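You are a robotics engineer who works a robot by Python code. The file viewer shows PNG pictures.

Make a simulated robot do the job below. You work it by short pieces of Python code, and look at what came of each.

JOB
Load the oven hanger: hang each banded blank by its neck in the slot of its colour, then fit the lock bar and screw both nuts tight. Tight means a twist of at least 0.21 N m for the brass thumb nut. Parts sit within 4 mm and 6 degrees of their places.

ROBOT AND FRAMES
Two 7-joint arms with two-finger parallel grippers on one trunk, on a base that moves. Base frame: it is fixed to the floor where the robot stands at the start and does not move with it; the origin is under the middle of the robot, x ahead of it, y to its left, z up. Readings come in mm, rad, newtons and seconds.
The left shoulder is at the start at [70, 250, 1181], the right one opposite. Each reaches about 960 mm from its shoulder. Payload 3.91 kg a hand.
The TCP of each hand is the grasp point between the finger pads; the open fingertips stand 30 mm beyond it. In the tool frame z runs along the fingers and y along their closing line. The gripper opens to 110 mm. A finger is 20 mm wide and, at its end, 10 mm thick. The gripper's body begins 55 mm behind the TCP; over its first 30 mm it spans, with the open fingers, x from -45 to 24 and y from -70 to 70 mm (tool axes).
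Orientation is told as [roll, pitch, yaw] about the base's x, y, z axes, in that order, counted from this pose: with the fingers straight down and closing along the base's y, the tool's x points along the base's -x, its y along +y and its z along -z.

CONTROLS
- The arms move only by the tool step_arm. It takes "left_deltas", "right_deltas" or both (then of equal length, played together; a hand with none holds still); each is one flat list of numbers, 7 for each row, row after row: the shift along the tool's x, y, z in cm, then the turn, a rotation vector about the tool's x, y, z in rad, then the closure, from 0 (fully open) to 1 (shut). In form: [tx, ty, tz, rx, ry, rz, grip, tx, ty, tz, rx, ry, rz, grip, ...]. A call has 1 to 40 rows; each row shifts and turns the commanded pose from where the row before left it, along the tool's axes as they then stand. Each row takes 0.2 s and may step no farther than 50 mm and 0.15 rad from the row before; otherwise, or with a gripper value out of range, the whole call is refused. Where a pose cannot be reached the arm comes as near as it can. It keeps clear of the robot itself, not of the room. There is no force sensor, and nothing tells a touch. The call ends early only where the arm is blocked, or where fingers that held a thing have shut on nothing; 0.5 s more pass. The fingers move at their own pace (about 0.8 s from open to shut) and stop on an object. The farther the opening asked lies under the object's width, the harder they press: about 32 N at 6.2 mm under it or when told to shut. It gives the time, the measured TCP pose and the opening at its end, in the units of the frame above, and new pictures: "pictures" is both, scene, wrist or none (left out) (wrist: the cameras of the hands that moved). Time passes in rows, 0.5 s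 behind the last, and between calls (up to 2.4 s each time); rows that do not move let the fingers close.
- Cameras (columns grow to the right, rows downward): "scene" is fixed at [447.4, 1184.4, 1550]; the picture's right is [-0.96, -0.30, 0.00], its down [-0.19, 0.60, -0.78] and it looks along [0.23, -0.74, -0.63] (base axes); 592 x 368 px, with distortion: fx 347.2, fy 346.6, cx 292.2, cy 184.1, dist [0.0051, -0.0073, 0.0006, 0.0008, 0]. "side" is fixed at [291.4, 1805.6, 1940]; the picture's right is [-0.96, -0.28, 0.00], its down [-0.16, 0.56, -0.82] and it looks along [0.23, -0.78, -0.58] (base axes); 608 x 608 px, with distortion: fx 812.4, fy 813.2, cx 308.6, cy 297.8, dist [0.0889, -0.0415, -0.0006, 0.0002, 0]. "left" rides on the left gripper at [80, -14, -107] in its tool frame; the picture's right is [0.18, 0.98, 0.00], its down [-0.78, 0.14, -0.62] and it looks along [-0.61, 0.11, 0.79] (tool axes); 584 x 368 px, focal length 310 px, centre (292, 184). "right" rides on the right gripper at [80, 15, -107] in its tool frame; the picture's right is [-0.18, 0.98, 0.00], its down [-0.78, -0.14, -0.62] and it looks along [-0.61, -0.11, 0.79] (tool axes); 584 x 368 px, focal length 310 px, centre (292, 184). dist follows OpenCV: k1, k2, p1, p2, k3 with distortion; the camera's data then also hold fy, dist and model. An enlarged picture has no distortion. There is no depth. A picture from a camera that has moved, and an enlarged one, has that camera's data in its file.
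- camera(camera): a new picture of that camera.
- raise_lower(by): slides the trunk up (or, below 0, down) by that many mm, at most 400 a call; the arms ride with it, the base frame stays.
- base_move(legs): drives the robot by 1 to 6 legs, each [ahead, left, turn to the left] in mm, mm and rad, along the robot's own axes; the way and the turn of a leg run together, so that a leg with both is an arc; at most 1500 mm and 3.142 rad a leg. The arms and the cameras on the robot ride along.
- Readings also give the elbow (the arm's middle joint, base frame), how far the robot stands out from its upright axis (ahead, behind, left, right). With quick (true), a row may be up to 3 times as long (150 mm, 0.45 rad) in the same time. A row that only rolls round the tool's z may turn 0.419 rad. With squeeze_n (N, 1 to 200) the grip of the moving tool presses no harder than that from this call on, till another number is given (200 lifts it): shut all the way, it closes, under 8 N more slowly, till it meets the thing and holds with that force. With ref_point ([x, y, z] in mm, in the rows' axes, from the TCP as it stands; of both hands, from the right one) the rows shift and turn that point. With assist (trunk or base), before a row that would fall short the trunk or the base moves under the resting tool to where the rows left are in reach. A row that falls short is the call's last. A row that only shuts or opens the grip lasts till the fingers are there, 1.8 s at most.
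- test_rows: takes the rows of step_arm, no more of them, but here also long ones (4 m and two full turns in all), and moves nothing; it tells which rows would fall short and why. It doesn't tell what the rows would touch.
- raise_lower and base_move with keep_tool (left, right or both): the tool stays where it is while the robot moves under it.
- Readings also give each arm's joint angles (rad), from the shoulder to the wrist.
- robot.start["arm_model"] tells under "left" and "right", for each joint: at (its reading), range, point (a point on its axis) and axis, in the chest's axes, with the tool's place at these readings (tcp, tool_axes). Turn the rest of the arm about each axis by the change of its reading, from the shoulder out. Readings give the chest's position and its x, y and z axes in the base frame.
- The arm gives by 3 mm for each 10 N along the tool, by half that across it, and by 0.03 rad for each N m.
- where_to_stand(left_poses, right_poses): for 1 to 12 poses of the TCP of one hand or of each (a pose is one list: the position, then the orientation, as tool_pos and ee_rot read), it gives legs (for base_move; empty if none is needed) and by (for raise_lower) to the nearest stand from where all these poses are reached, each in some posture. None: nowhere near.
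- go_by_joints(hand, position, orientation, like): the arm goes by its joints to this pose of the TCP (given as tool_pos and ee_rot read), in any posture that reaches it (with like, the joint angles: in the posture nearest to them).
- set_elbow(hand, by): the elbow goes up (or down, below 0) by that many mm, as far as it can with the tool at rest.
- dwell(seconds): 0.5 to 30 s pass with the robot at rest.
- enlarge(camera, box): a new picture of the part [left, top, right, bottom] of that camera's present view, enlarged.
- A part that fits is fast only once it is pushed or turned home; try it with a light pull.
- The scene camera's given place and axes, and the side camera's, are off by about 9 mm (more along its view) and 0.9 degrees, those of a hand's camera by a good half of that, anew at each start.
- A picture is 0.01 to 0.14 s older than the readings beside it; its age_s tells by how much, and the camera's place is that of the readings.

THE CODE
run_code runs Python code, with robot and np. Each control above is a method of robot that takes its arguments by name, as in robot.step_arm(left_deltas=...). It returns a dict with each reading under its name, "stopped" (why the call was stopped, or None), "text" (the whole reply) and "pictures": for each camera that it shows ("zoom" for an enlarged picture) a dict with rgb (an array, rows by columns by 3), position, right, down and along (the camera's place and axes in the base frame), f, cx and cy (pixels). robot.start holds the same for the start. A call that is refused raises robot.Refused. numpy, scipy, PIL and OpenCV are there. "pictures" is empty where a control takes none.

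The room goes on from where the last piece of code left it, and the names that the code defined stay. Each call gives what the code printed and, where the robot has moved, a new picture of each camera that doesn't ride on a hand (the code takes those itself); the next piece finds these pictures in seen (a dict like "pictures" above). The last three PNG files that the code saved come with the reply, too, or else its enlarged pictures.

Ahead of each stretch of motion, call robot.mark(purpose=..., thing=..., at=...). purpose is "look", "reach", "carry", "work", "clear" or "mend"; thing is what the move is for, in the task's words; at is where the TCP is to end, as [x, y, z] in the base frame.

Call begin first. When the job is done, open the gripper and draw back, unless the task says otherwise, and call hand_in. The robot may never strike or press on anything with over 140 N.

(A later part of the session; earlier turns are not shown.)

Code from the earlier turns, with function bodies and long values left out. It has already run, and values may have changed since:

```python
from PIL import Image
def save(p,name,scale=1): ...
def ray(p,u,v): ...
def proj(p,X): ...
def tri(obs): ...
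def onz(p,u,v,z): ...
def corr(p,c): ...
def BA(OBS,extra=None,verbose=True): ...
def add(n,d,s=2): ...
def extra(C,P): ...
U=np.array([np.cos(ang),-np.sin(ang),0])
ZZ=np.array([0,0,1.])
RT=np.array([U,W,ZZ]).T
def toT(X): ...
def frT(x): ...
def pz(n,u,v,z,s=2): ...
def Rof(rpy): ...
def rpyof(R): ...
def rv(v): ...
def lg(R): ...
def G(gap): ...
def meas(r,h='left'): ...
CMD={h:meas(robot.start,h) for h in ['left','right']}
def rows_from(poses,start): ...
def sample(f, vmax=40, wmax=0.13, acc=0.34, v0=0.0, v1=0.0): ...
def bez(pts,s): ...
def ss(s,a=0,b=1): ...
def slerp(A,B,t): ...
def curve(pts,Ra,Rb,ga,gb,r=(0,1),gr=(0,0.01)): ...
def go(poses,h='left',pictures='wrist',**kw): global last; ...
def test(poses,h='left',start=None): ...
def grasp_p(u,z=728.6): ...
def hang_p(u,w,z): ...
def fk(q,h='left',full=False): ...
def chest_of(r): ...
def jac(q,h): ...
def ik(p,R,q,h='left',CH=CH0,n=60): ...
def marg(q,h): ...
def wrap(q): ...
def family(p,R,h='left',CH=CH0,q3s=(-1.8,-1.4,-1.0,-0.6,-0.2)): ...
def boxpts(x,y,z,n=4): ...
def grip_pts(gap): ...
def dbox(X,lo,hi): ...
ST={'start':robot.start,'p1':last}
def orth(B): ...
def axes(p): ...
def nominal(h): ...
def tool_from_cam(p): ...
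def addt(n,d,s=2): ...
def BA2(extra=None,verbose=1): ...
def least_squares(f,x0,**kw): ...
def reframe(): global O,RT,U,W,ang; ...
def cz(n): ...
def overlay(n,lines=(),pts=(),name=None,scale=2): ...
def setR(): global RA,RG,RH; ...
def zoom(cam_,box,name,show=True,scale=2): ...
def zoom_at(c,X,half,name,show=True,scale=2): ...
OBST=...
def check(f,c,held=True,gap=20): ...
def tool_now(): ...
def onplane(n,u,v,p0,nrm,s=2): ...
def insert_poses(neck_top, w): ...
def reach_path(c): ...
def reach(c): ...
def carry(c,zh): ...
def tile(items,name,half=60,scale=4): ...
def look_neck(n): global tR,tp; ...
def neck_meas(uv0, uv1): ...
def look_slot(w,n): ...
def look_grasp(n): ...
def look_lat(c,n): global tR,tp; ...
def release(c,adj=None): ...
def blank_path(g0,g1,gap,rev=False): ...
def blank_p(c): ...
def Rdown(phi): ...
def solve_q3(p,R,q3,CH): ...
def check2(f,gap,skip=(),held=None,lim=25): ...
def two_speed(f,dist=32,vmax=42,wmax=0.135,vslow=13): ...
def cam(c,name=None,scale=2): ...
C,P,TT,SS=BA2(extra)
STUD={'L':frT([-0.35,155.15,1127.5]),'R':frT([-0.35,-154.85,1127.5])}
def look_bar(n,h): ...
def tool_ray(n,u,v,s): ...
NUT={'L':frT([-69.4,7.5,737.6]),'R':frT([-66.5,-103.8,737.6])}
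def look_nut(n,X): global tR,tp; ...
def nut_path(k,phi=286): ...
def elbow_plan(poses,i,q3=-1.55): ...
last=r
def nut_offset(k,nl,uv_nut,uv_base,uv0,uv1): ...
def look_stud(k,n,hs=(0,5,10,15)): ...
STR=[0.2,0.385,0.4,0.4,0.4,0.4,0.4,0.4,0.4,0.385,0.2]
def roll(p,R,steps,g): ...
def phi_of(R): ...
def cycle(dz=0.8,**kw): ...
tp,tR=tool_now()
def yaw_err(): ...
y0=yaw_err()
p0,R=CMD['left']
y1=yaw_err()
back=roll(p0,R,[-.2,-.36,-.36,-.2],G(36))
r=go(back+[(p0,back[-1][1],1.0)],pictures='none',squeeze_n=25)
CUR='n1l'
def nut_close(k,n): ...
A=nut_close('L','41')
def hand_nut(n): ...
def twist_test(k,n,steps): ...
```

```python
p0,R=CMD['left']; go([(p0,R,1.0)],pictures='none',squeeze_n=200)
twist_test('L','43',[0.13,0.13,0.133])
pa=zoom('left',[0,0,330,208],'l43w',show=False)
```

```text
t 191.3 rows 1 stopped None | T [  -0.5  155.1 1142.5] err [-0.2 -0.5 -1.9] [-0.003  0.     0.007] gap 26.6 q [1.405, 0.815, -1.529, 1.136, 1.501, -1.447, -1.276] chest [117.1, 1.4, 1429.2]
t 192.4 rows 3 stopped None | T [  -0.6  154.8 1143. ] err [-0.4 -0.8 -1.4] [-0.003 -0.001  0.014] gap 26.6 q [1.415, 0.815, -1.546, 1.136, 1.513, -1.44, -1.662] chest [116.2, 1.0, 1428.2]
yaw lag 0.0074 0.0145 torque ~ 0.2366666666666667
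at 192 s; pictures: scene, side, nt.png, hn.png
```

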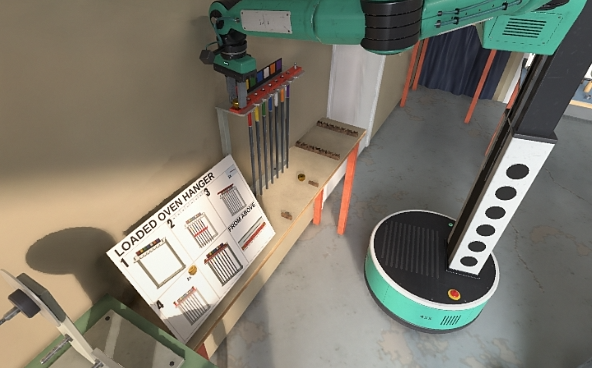

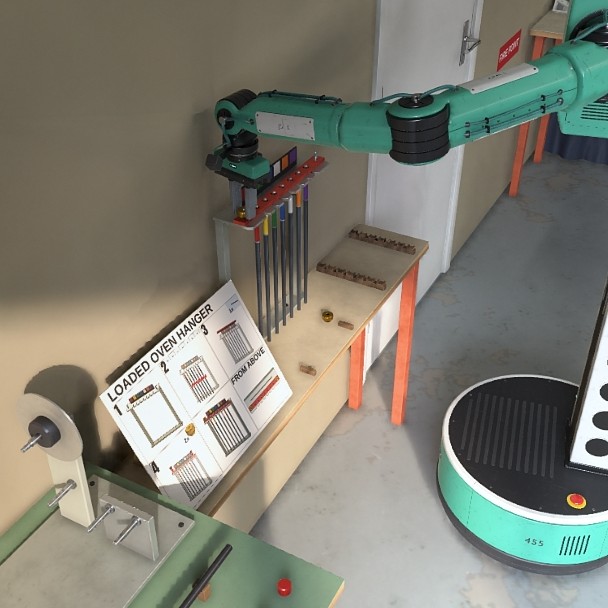

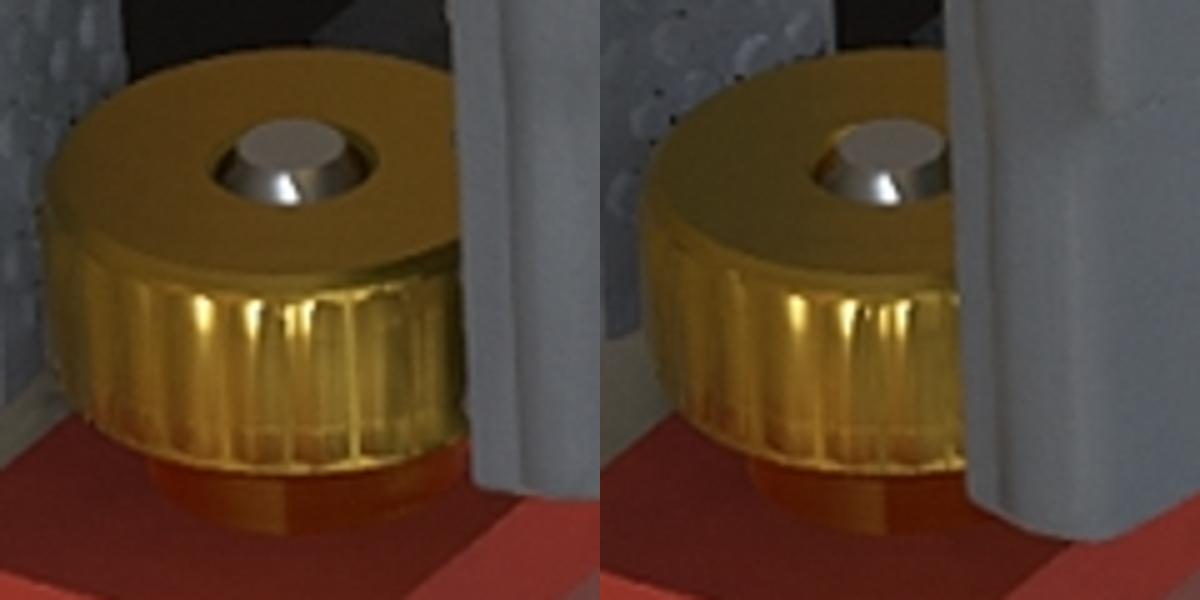

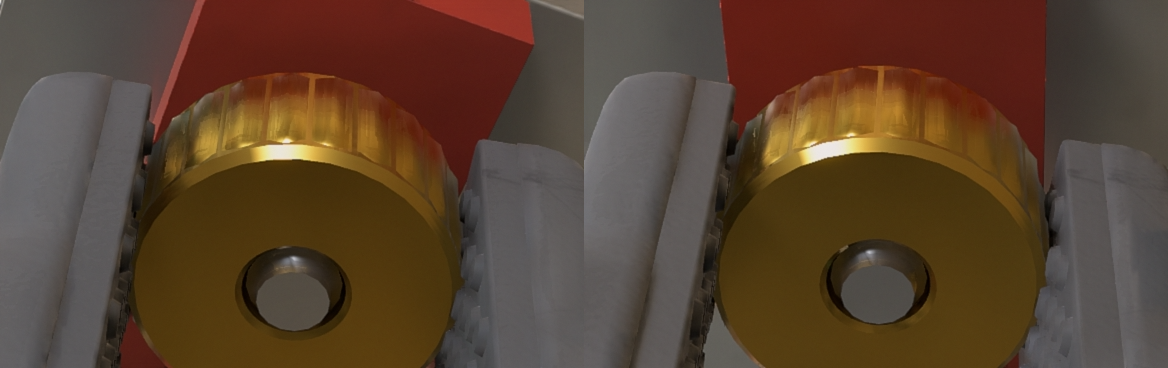

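```python
p0,R=CMD['left']; p1=p0+ZZ*22; gp=NUT['R']+ZZ*1.5
OBST['nutL']=([-15,140,1107],[15,170,1128])
f=curve([p1,frT([-50,155,1195]),frT([-190,120,1200]),frT([-160,-90,900]),frT([-95,-104,830]),gp+ZZ*50,gp],R,Rdown(180),G(36),G(42),r=(0.35,0.8),gr=(0.2,0.21))
print(check2(f,38,skip=('nuts','nutL')))
poses=two_speed(f); t=robot.test_rows(left_deltas=rows_from([(p1,R,G(36))]+poses,CMD['left']))['text']; print(t)
q=np.array(last['left_joint angles']); CH=chest_of(last)
for p,Q,_ in poses: q,ok=ik(p,Q,q,CH=CH)
az=np.degrees(np.arcsin((fk(q,'left',True)[3][5]@RT)[0])); print(q.round(2),'azimuth',az)
if 'every row' in t and abs(az)<28:
    robot.mark(purpose='clear',thing='brass thumb nut',at=p1.tolist())
    go([(p0,R,G(36))]+[(p0+ZZ*d,R,G(36)) for d in (4,12,22)],pictures='none')
    robot.mark(purpose='reach',thing='second brass thumb nut',at=gp.tolist())
    r=go(poses[:-3],pictures='none'); CUR='n2a'; ST[CUR]=r
    look_nut('44',P['nut1']); zoom_at('side',tp+ZZ*80,90,'s44',scale=1.3)
```

```text
{'studs': (23, 0.0), 'board': (12, 0.0), 'wall': (12, 0.0), 'plate': (22, 0.68), 'hung': (15, 1.0), 'table': (9, 1.0)}
every row is in reach
[ 0.79  0.29 -1.52  0.78  1.11 -0.93  0.41] azimuth -23.592812699026318
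t 194.2 rows 4 stopped None | T [  -0.6  155.5 1166.9] err [-0.4 -0.1  0.5] [-0.003 -0.     0.006] gap 35.6 q [1.442, 0.822, -1.532, 1.148, 1.517, -1.478, -1.667] chest [116.1, 0.8, 1428.2]
t 199.7 rows 25 stopped None | T [ -66.1 -105.2  751.5] err [ 1.2 -1.4 -0.3] [0.002 0.    0.005] gap 41.9 q [0.806, 0.326, -1.532, 0.859, 1.096, -0.956, 0.464] chest [115.3, -1.2, 1429.6]
at 200 s; pictures: scene, side, l44_o.png, s44.png
```

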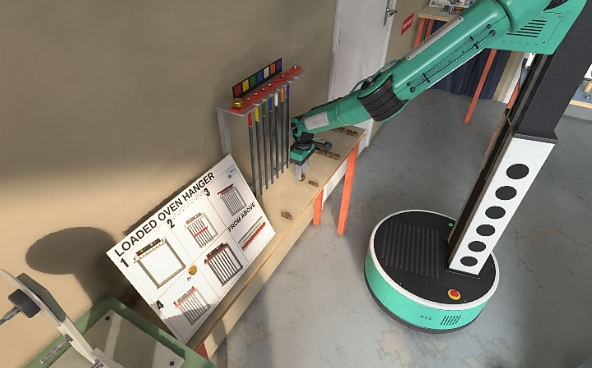

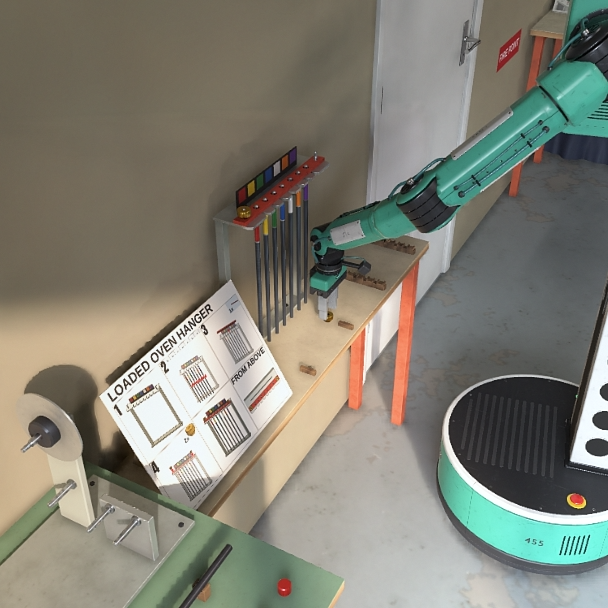

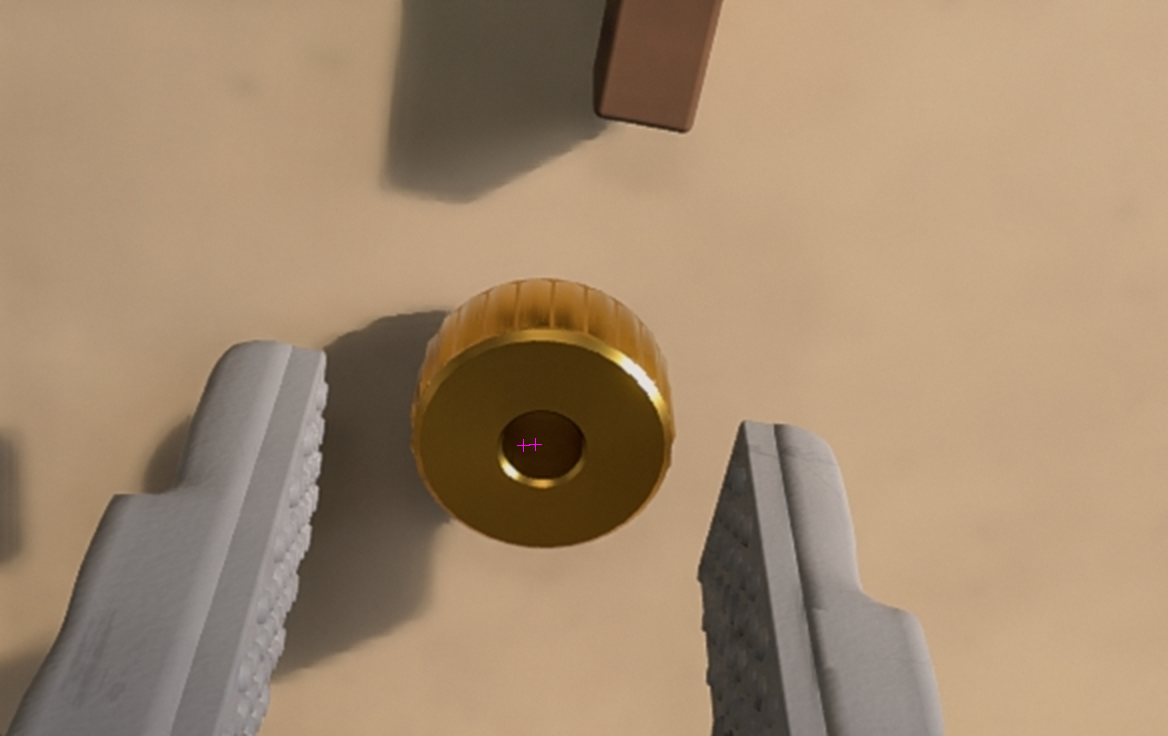

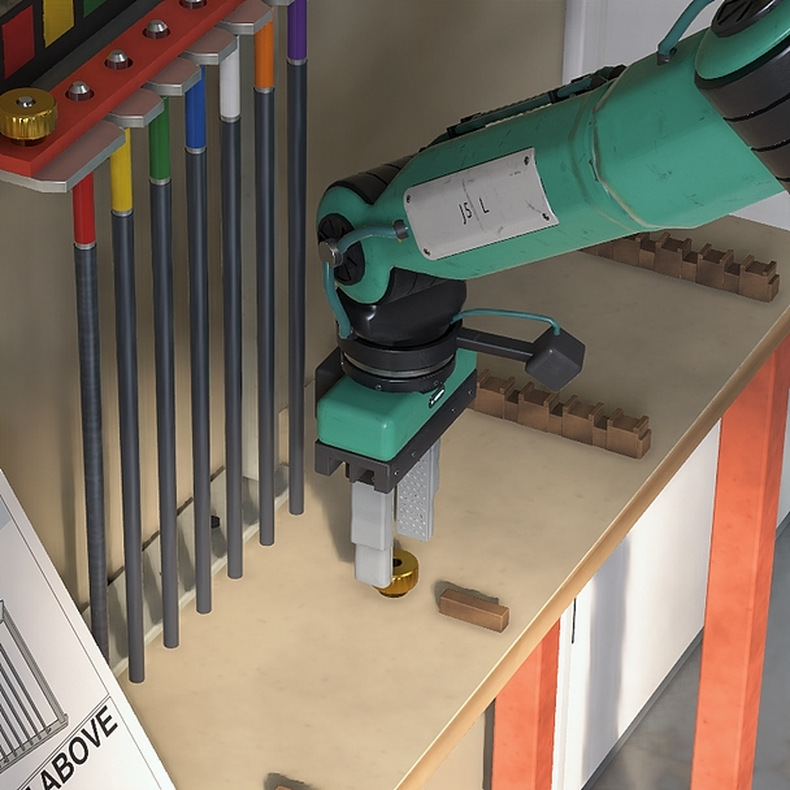

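```python
X=onz(cz('l44'),542.5/2,448/2,718.0); d=X-(tp+tR@[0,0,19.6]); print(toT(X),d@RT)
p0,R=CMD['left']; gp=p0+d
r=go([(p0+d*[a,a,b],R,G(42)) for a,b in((.7,.4),(1,.8),(1,1))]+[(gp,R,1.0)],pictures='none'); CUR='n2b'; ST[CUR]=r
look_nut('45',X)
f=nut_path('R'); print(check2(f,29,skip=('nuts',),held=boxpts((-15,15),(-15,15),(19,38))))
poses=two_speed(f,dist=15,vslow=10); e=poses[-1][0]-ZZ*20
test(poses+[(e,Rdown(ph),1.0) for ph in(230,180,130,58)])
by=elbow_plan(poses,6,q3=-1.55); print(by,toT(poses[5][0]))
q=np.array(last['left_joint angles']); CH=chest_of(last)
for p,Q,_ in poses+[(e,Rdown(ph),1.0) for ph in range(280,130,-10)]: q,ok=ik(p,Q,q,CH=CH)
print('without elbow move',q.round(2))
```

```text
[ -66.424 -103.01   718.   ] [ -0.255   2.122 -13.641]
t 201.7 rows 4 stopped None | T [ -64.7 -101.9  736.4] err [ 2.9 -0.3 -1.8] [0.001 0.002 0.005] gap 26.5 q [0.791, 0.291, -1.52, 0.775, 1.11, -0.93, 0.414] chest [115.0, -1.1, 1429.6]
{'table': (0, 0.0), 'hung': (17, 0.02), 'plate': (25, 0.51), 'wall': (11, 1.0), 'board': (14, 1.0), 'studs': (18, 1.0)}
every row is in reach
[ 0.83  0.56 -1.47  1.37  0.99 -1.17  1.15] -> [ 1.09  0.54 -1.9   1.37  1.21 -0.95  1.28] end [ 1.44  0.5  -1.55  1.48  1.46 -1.52  2.62] [ 438.  445. 1196.] [ 491.  437. 1261.] end elbow [ 538.  422. 1383.]
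65.55585068364121 [-110.962 -111.224  850.589]
without elbow move [ 1.27  0.48 -1.35  1.47  1.3  -1.62  0.04]
at 202 s; pictures: scene, side, l45_o.png
```

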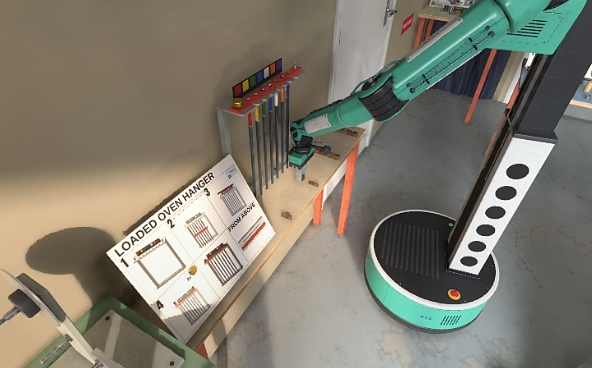

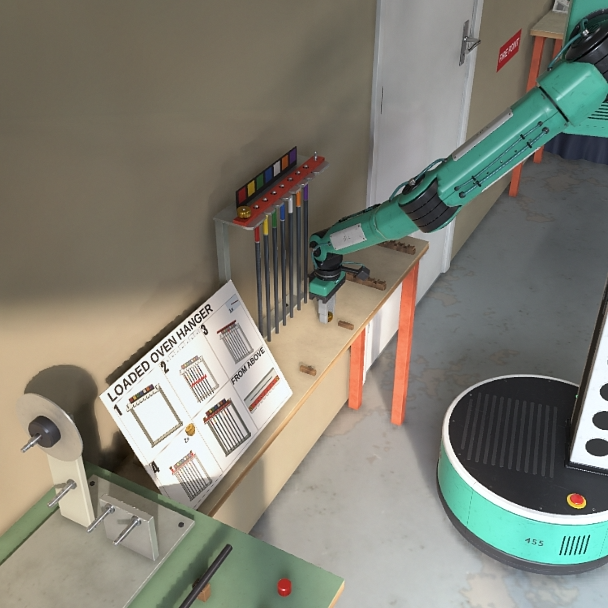

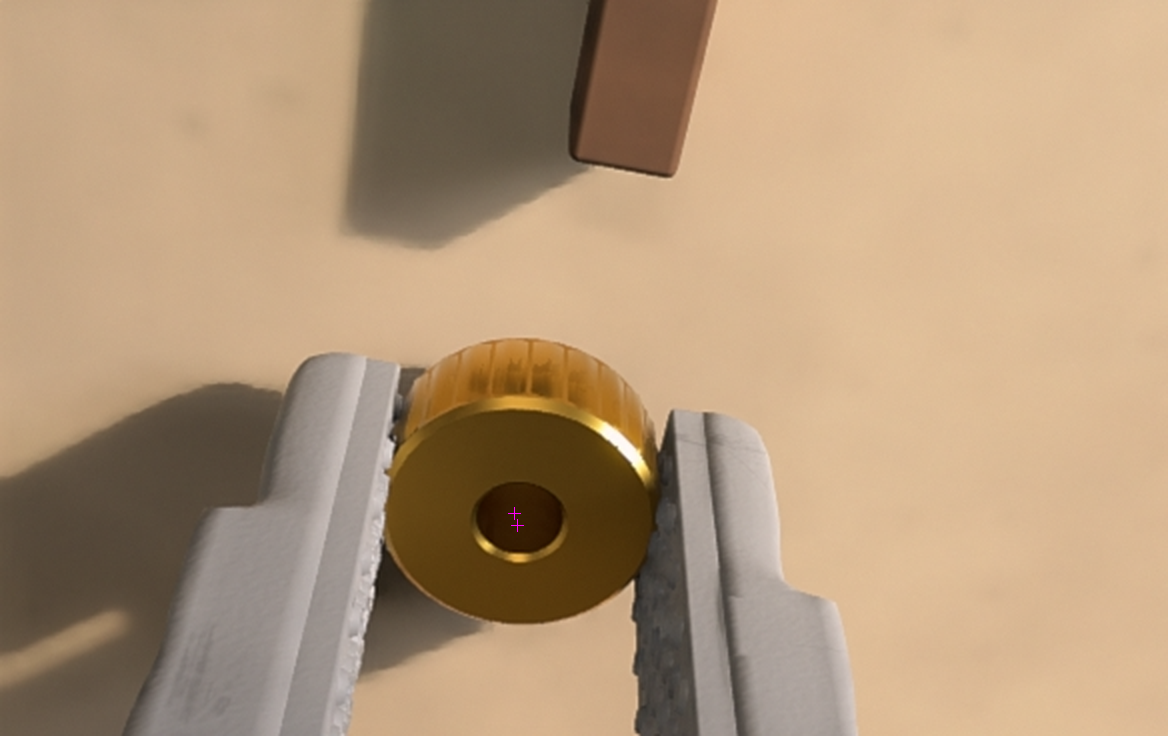

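```python
S=np.linspace(0,1,201); s0=S[np.argmin([np.linalg.norm(f(s)[0]-poses[5][0]) for s in S])]
robot.mark(purpose='carry',thing='second brass thumb nut',at=(STUD['R']+ZZ*24).tolist())
go(sample(lambda s:f(s*s0),vmax=42,wmax=0.135,acc=0.3),pictures='none')
r=robot.set_elbow(hand='left',by=70); last=r; p,R=meas(r); print(r['stopped'],r['left_joint angles'],r['left_elbow'],(p-CMD['left'][0])@RT,lg(R@CMD['left'][1].T)@RT,r['left_finger_gap'])
if not r['stopped'] and np.linalg.norm(p-CMD['left'][0])<3:
    r=go(two_speed(lambda s:f(s0+s*(1-s0)),dist=15,vslow=10),pictures='none'); CUR='n2c'; ST[CUR]=r
    tp,tR=tool_now(); look_nut('46',tp+tR@[0,0,20]); print(toT(tp+tR@[0,0,38]))
    X=STUD['R']; zoom_at('side',X,42,'s46',show=False); zoom_at('scene',X,32,'c46',show=False)
    tile([(n,X+ZZ*8,[X,X+ZZ*5,X+ZZ*23]) for n in('s46','c46')],'nt',half=100,scale=3)
```

```text
t 203.8 rows 8 stopped None | T [-110.7 -111.1  850.1] err [ 0.3  0.2 -0.6] [ 0.002 -0.004  0.005] gap 26.5 q [0.822, 0.565, -1.463, 1.388, 0.974, -1.175, 1.175] chest [114.9, -1.1, 1428.7]
None [1.101, 0.536, -1.916, 1.386, 1.199, -0.948, 1.309] [496.1, 439.6, 1261.8] [ 1.494 -0.612 -0.942] [ 0.004 -0.005  0.005] 26.5
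t 209.4 rows 21 stopped None | T [   2.5 -155.3 1169.7] err [ 2.9 -0.5 -0.4] [ 0.002 -0.     0.005] gap 26.5 q [1.45, 0.501, -1.566, 1.489, 1.464, -1.51, 2.634] chest [115.5, -0.0, 1428.8]
[   2.326 -155.337 1131.49 ]
at 209 s; pictures: scene, side, l46_o.png, nt.png
```

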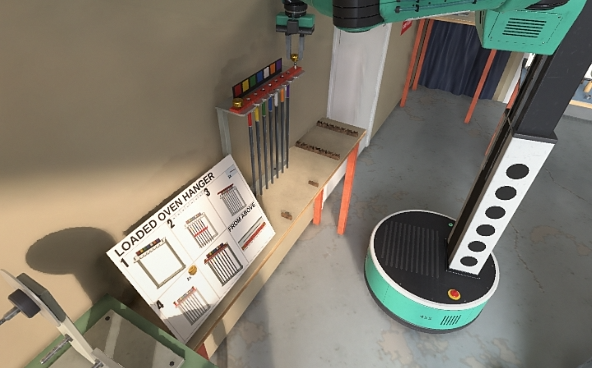

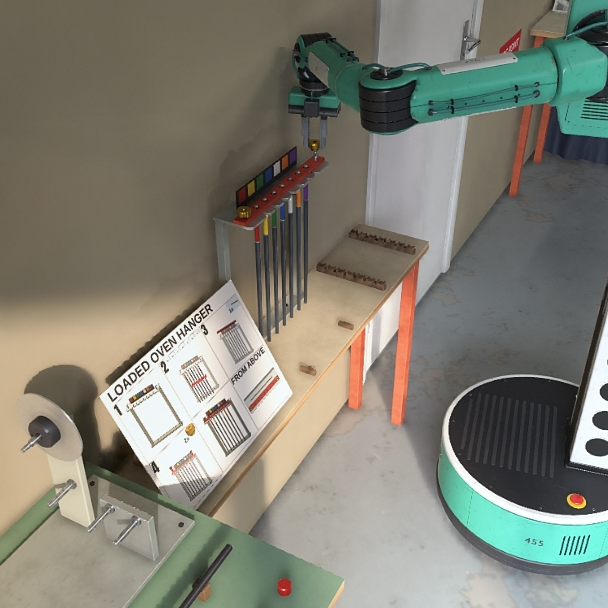

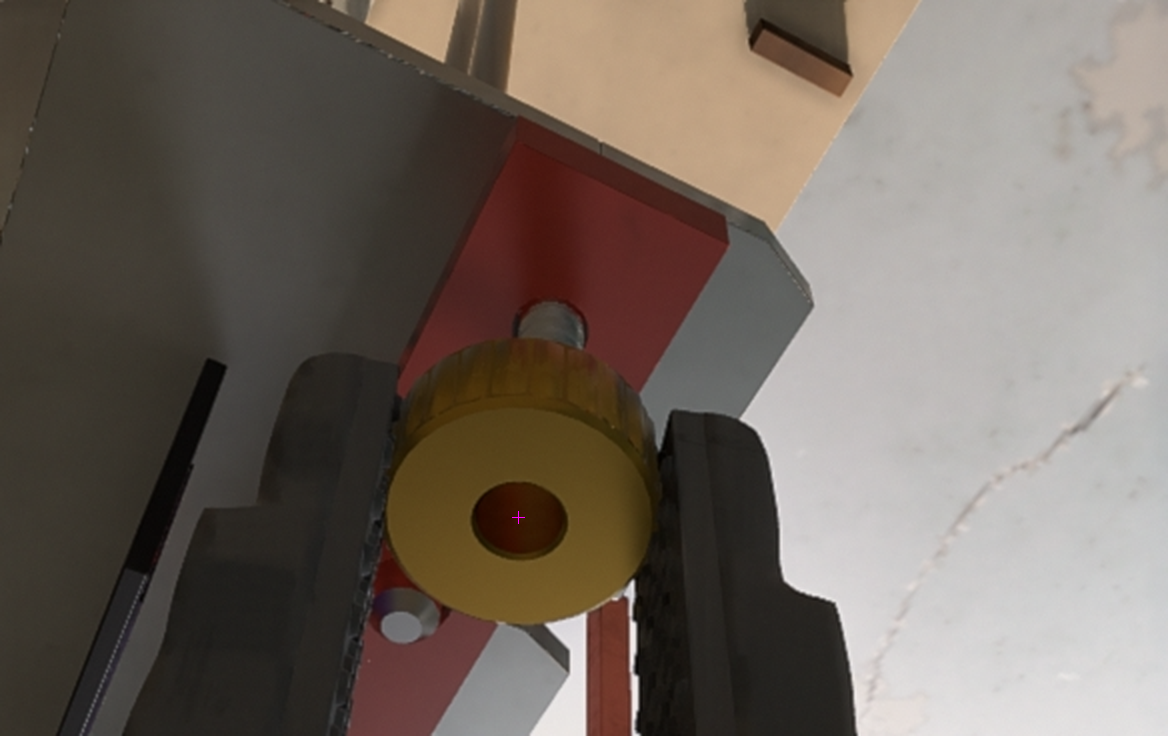

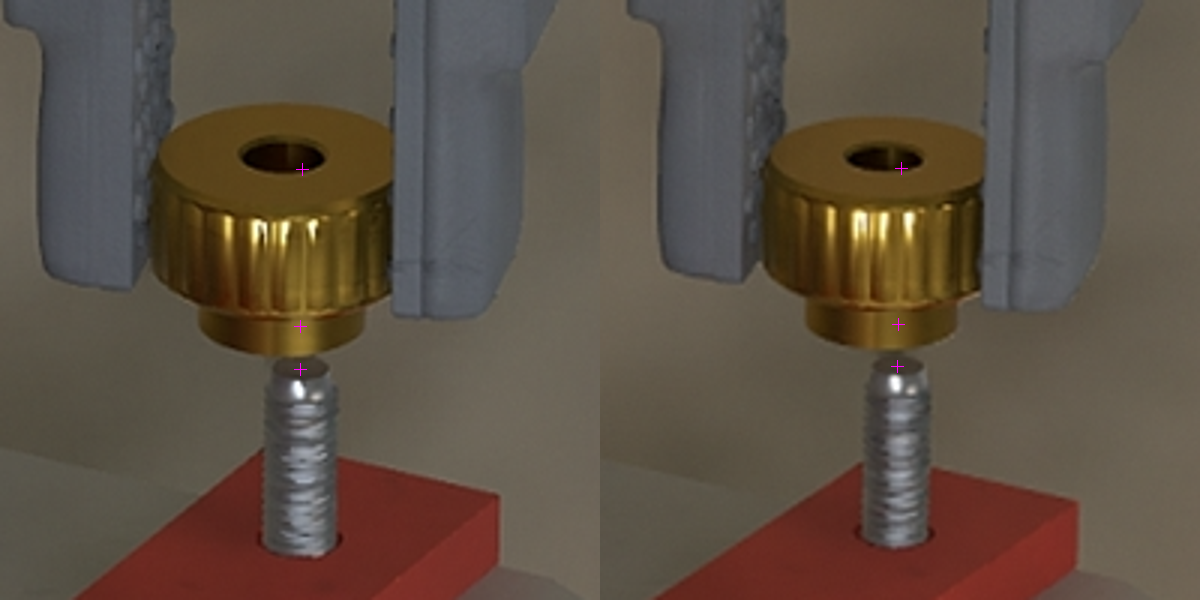

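```python
off=nut_offset('R','l46',(519.5,520),(550.5,332),(282.5,155),(885,156))
p0,R=CMD['left']; c=-off*[1,1,0]; h=off[2]
r=go([(p0+c*a-ZZ*d,R,1.0) for a,d in ((.7,0.8),(1,2.2),(1,h-0.5),(1,h+2.5))],pictures='none'); CUR='n2d'; ST[CUR]=r
tp,tR=tool_now(); look_nut('47',tp+tR@[0,0,20]); look_stud('R','47')
```

```text
nut in tool [-0.224  0.159 20.   ]
shift [ 0.507 -0.855  1.491] res [ 0.06  0.03 -0.03  0.05  0.06 -0.19  0.3   0.03 -0.02] nut bottom - stud top [ 2.967 -1.171  5.481]
t 210.5 rows 4 stopped None | T [  -1.2 -153.9 1161.8] err [ 2.2 -0.2 -0.3] [ 0.002 -0.     0.005] gap 26.5 q [1.44, 0.508, -1.567, 1.499, 1.456, -1.501, 2.639] chest [115.7, -0.0, 1428.8]
at 211 s; pictures: scene, side, l47_o.png, nt.png
```

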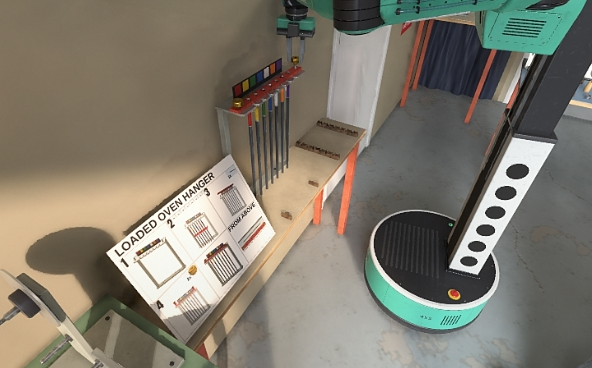

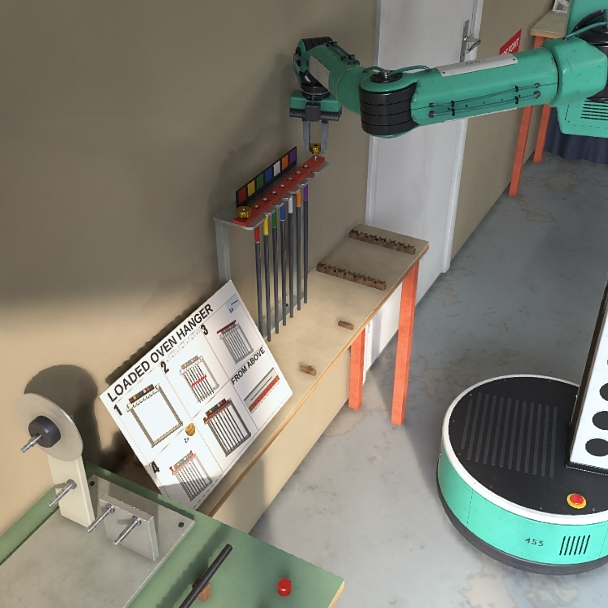

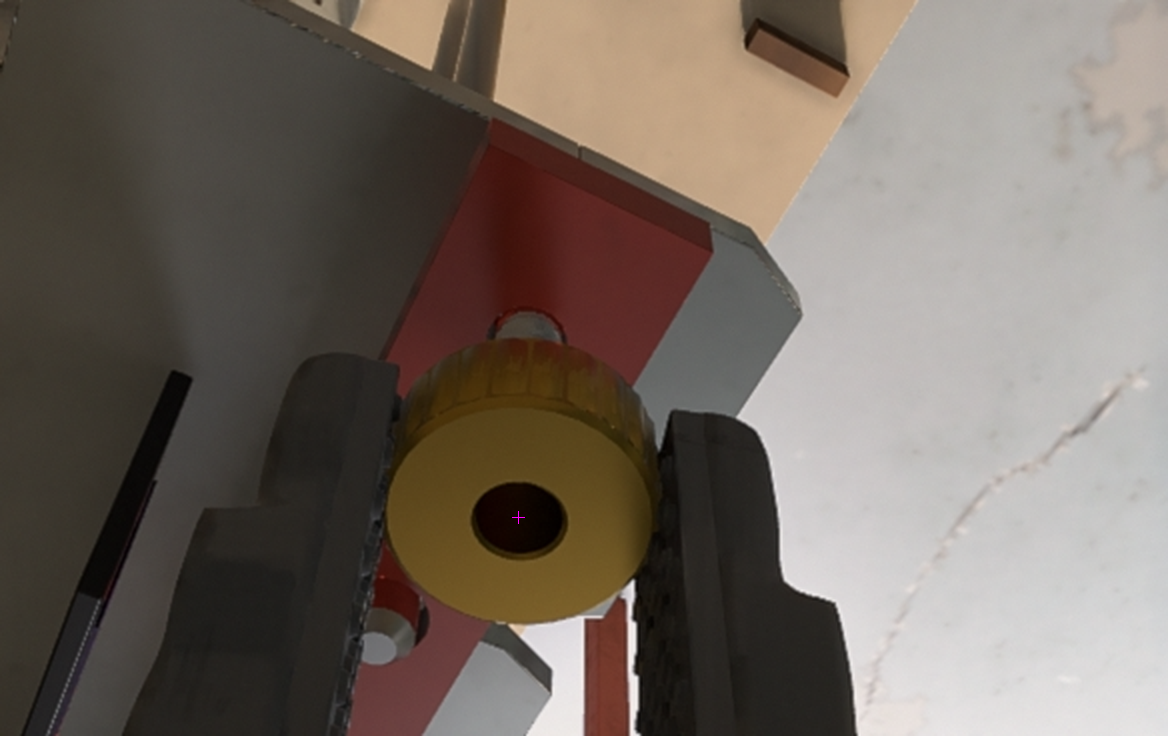

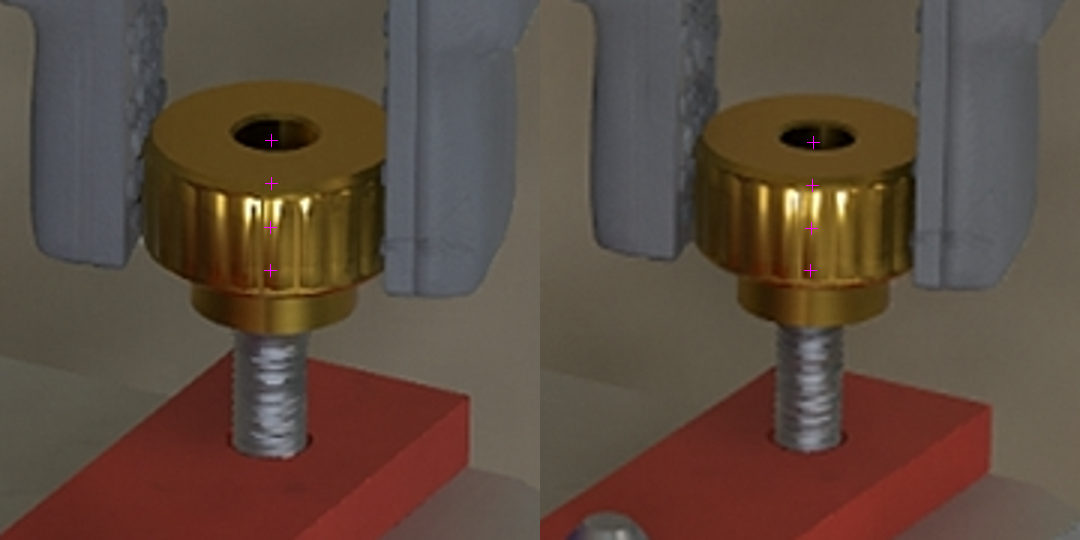

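```python
p0,R=CMD['left']
r=go([(p0+U*0.3-ZZ*d,R,1.0) for d in (1.5,4,7.5,11,13.5,15.5)],pictures='none')
ez=(meas(r)[0]-CMD['left'][0])[2]; CUR='n2e'; ST[CUR]=r
look_stud('R','48',hs=(-1.4,0,3.9)); Image.open('nt.png').save('nt_before.png')
if ez<5.5:
    p0,R=CMD['left']
    robot.mark(purpose='work',thing='second brass thumb nut',at=(STUD['R']+ZZ*18).tolist())
    R1=R@rv([0,0,0.14])
    r=go([(p0,R1,1.0)]+roll(p0,R1,[0.3]+[0.37]*9+[0.2],1.0),pictures='none'); CUR='n2f'; ST[CUR]=r
    look_stud('R','49',hs=(-1.4,0,3.9)); tp,tR=tool_now(); look_nut('49',tp+tR@[0,0,20])
```

```text
t 211.9 rows 6 stopped None | T [  -0.8 -154.3 1149.5] err [ 2.3 -0.6  2.9] [ 0.002 -0.     0.005] gap 26.5 q [1.421, 0.503, -1.573, 1.485, 1.44, -1.487, 2.632] chest [114.2, -0.8, 1428.5]
t 214.7 rows 12 stopped None | T [  -1.3 -154.8 1148.7] err [ 1.8 -1.1  2.1] [-0.003  0.001  0.004] gap 26.5 q [1.484, 0.497, -1.672, 1.485, 1.504, -1.421, -1.332] chest [115.3, -0.3, 1430.9]
at 215 s; pictures: scene, side, nt_before.png, nt.png, l49_o.png
```

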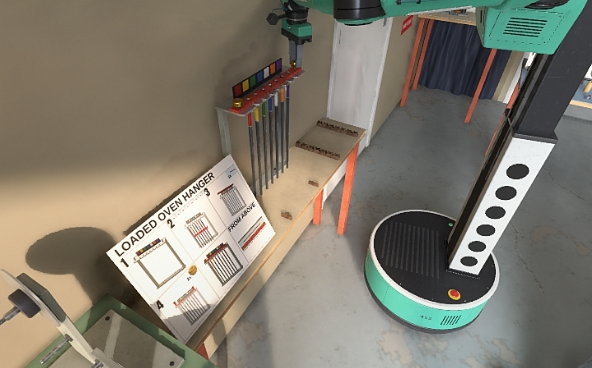

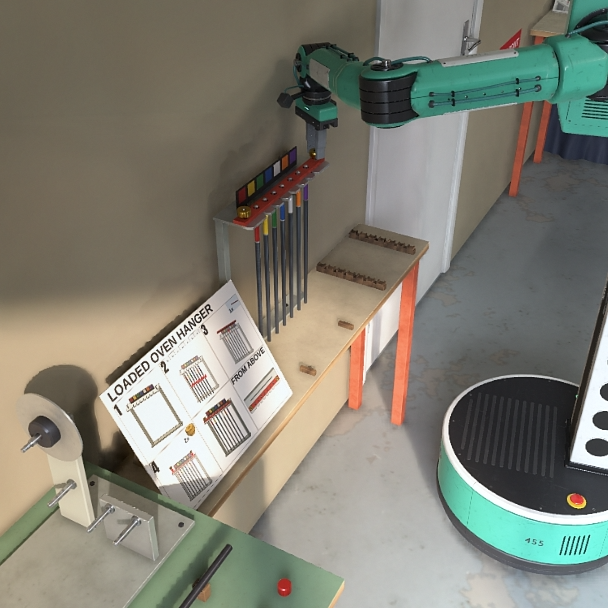

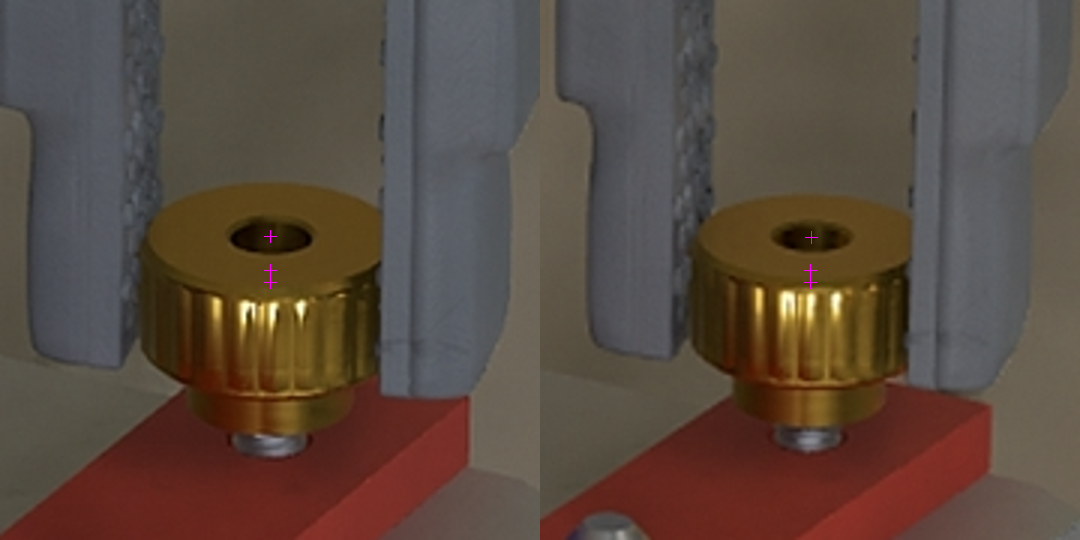

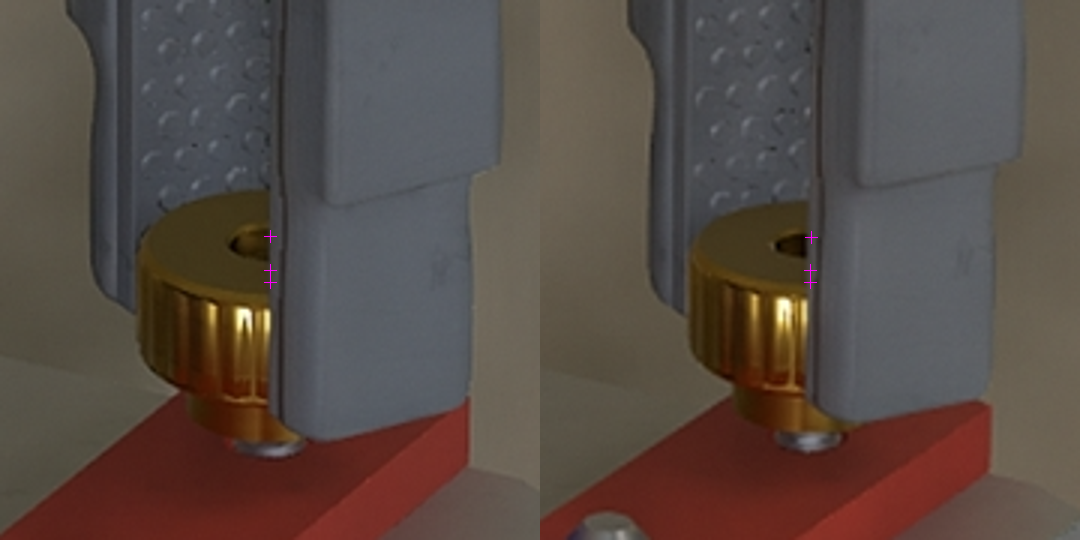

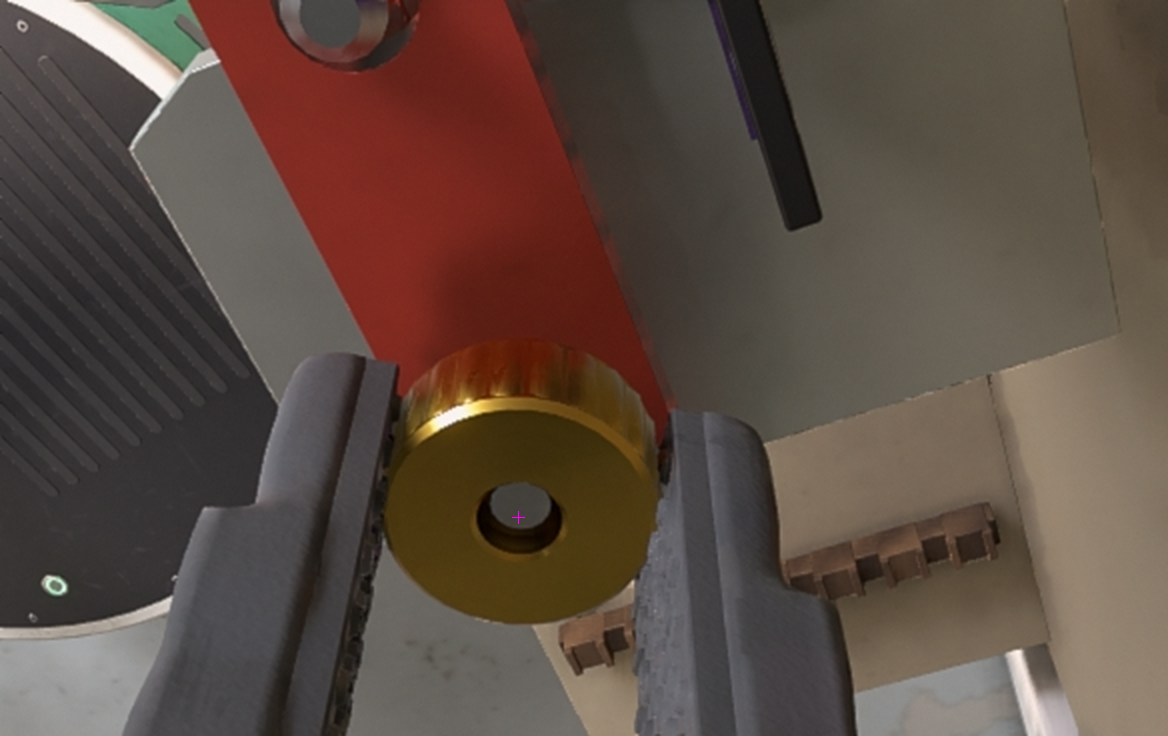

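```python
for i in range(5):
    r=cycle(dz=0.6)
    if np.linalg.norm(meas(r)[0]-CMD['left'][0])>5: break
CUR='n2g'; ST[CUR]=r
look_stud('R','50',hs=(-1.4,0,3.9)); tp,tR=tool_now(); look_nut('50',tp+tR@[0,0,20])
```

```text
t 220.8 rows 24 stopped None | T [  -0.  -155.4 1144.1] err [ 3.  -1.7 -1.9] [-0.     0.004  0.008] gap 26.6 q [1.494, 0.497, -1.693, 1.485, 1.515, -1.405, -1.328] chest [116.6, 0.2, 1427.7]
t 226.8 rows 24 stopped None | T [  -0.4 -155.9 1143.7] err [ 2.6 -2.2 -1.7] [0.001 0.    0.007] gap 26.6 q [1.482, 0.499, -1.677, 1.489, 1.501, -1.412, -1.326] chest [115.6, -1.9, 1429.6]
t 232.9 rows 24 stopped None | T [  -1.3 -155.1 1143.5] err [ 1.7 -1.4 -1.3] [-0.003  0.002  0.008] gap 26.6 q [1.489, 0.499, -1.689, 1.487, 1.51, -1.403, -1.328] chest [115.5, -2.0, 1429.4]
t 239.0 rows 24 stopped None | T [  -0.7 -154.6 1143.5] err [ 2.3 -0.9 -0.7] [-0.002  0.     0.008] gap 26.5 q [1.48, 0.499, -1.679, 1.485, 1.501, -1.408, -1.33] chest [115.3, -1.6, 1430.1]
t 245.0 rows 24 stopped None | T [  -0.4 -155.3 1141.8] err [ 2.6 -1.7 -1.8] [ 0.    -0.001  0.01 ] gap 26.5 q [1.48, 0.499, -1.681, 1.487, 1.499, -1.408, -1.323] chest [115.3, -1.6, 1429.2]
at 245 s; pictures: scene, side, nt.png, l50_o.png
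```

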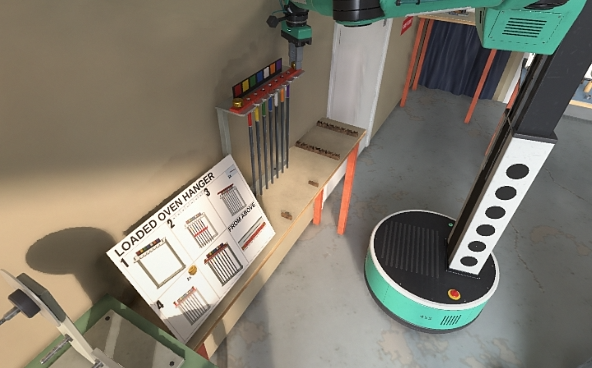

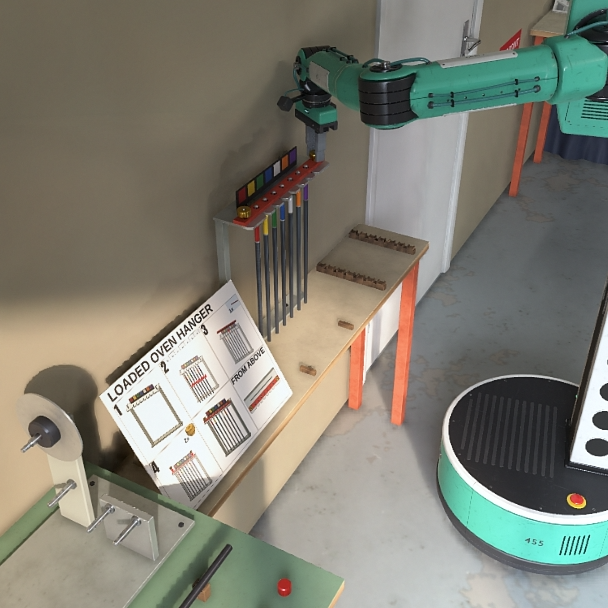

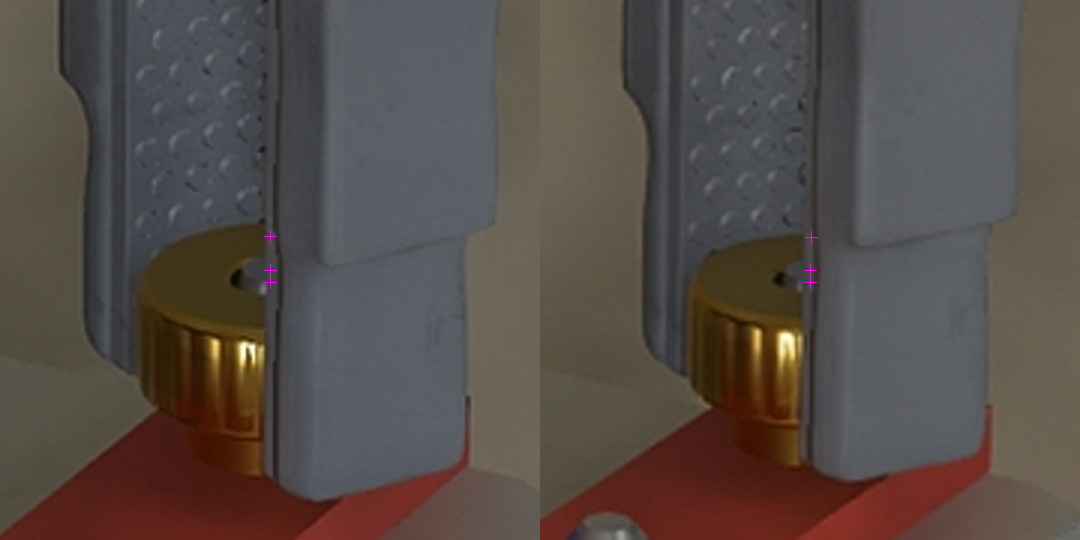

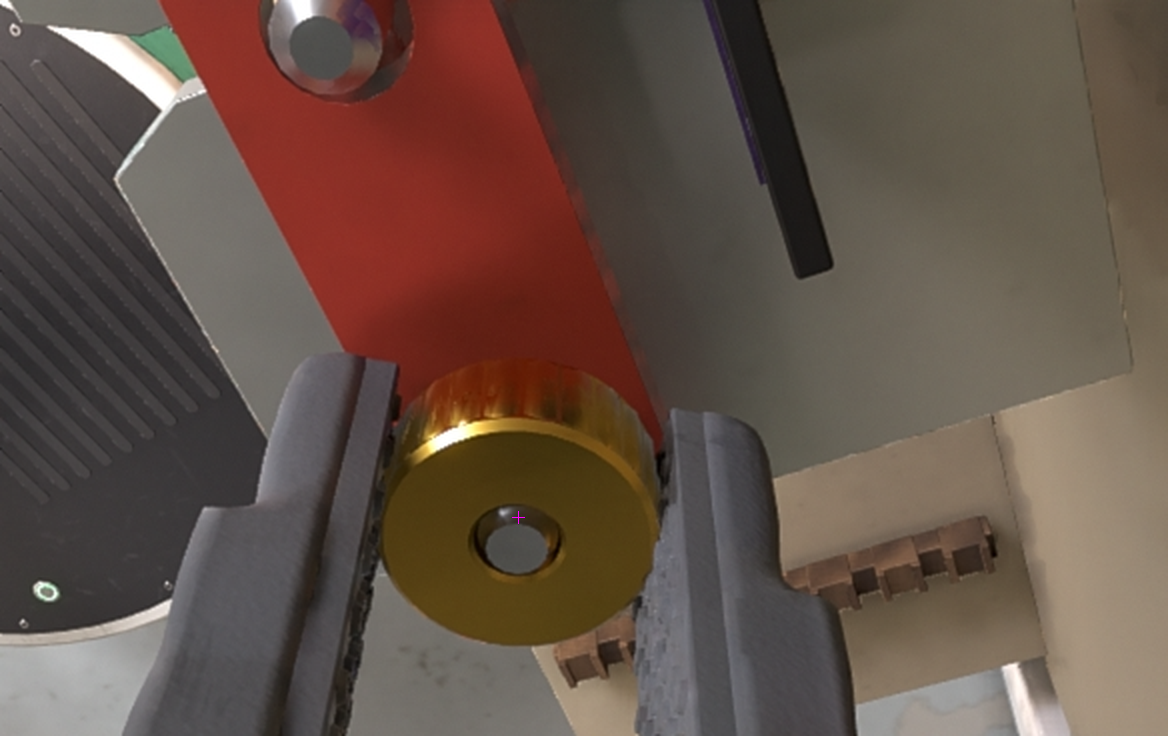

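```python
p0,R=CMD['left']; back=roll(p0,R,[-a for a in STR],G(36)); Rb=back[-1][1]
p1=p0-ZZ*0.4; R1=Rb@rv([0,0,0.14])
r=go([(p0,R,G(36))]+back+[(p0,Rb,1.0),(p1,R1,1.0)]+roll(p1,R1,[0.3,0.36,0.36,0.33,0.3,0.27,0.24,0.22,0.2,0.18],1.0),pictures='none'); CUR='n2h'; ST[CUR]=r
print(phi_of(meas(r)[1]))
twist_test('R','51',[0.13,0.13,0.133])
```

```text
t 251.1 rows 24 stopped None | T [  -1.6 -153.3 1140.9] err [ 1.4  0.3 -2.3] [-0.     0.002  0.019] gap 27.0 q [1.471, 0.499, -1.667, 1.484, 1.494, -1.421, -0.25] chest [115.8, 0.1, 1427.9]
120.94991367865882
t 252.0 rows 3 stopped None | T [  -1.3 -153.5 1141. ] err [ 1.7  0.2 -2.2] [0.002 0.    0.019] gap 26.9 q [1.482, 0.497, -1.682, 1.484, 1.501, -1.41, -0.641] chest [115.9, -0.1, 1428.3]
yaw lag 0.0195 0.0192 torque ~ -0.010000000000000056
at 252 s; pictures: scene, side, nt.png, hn.png
```

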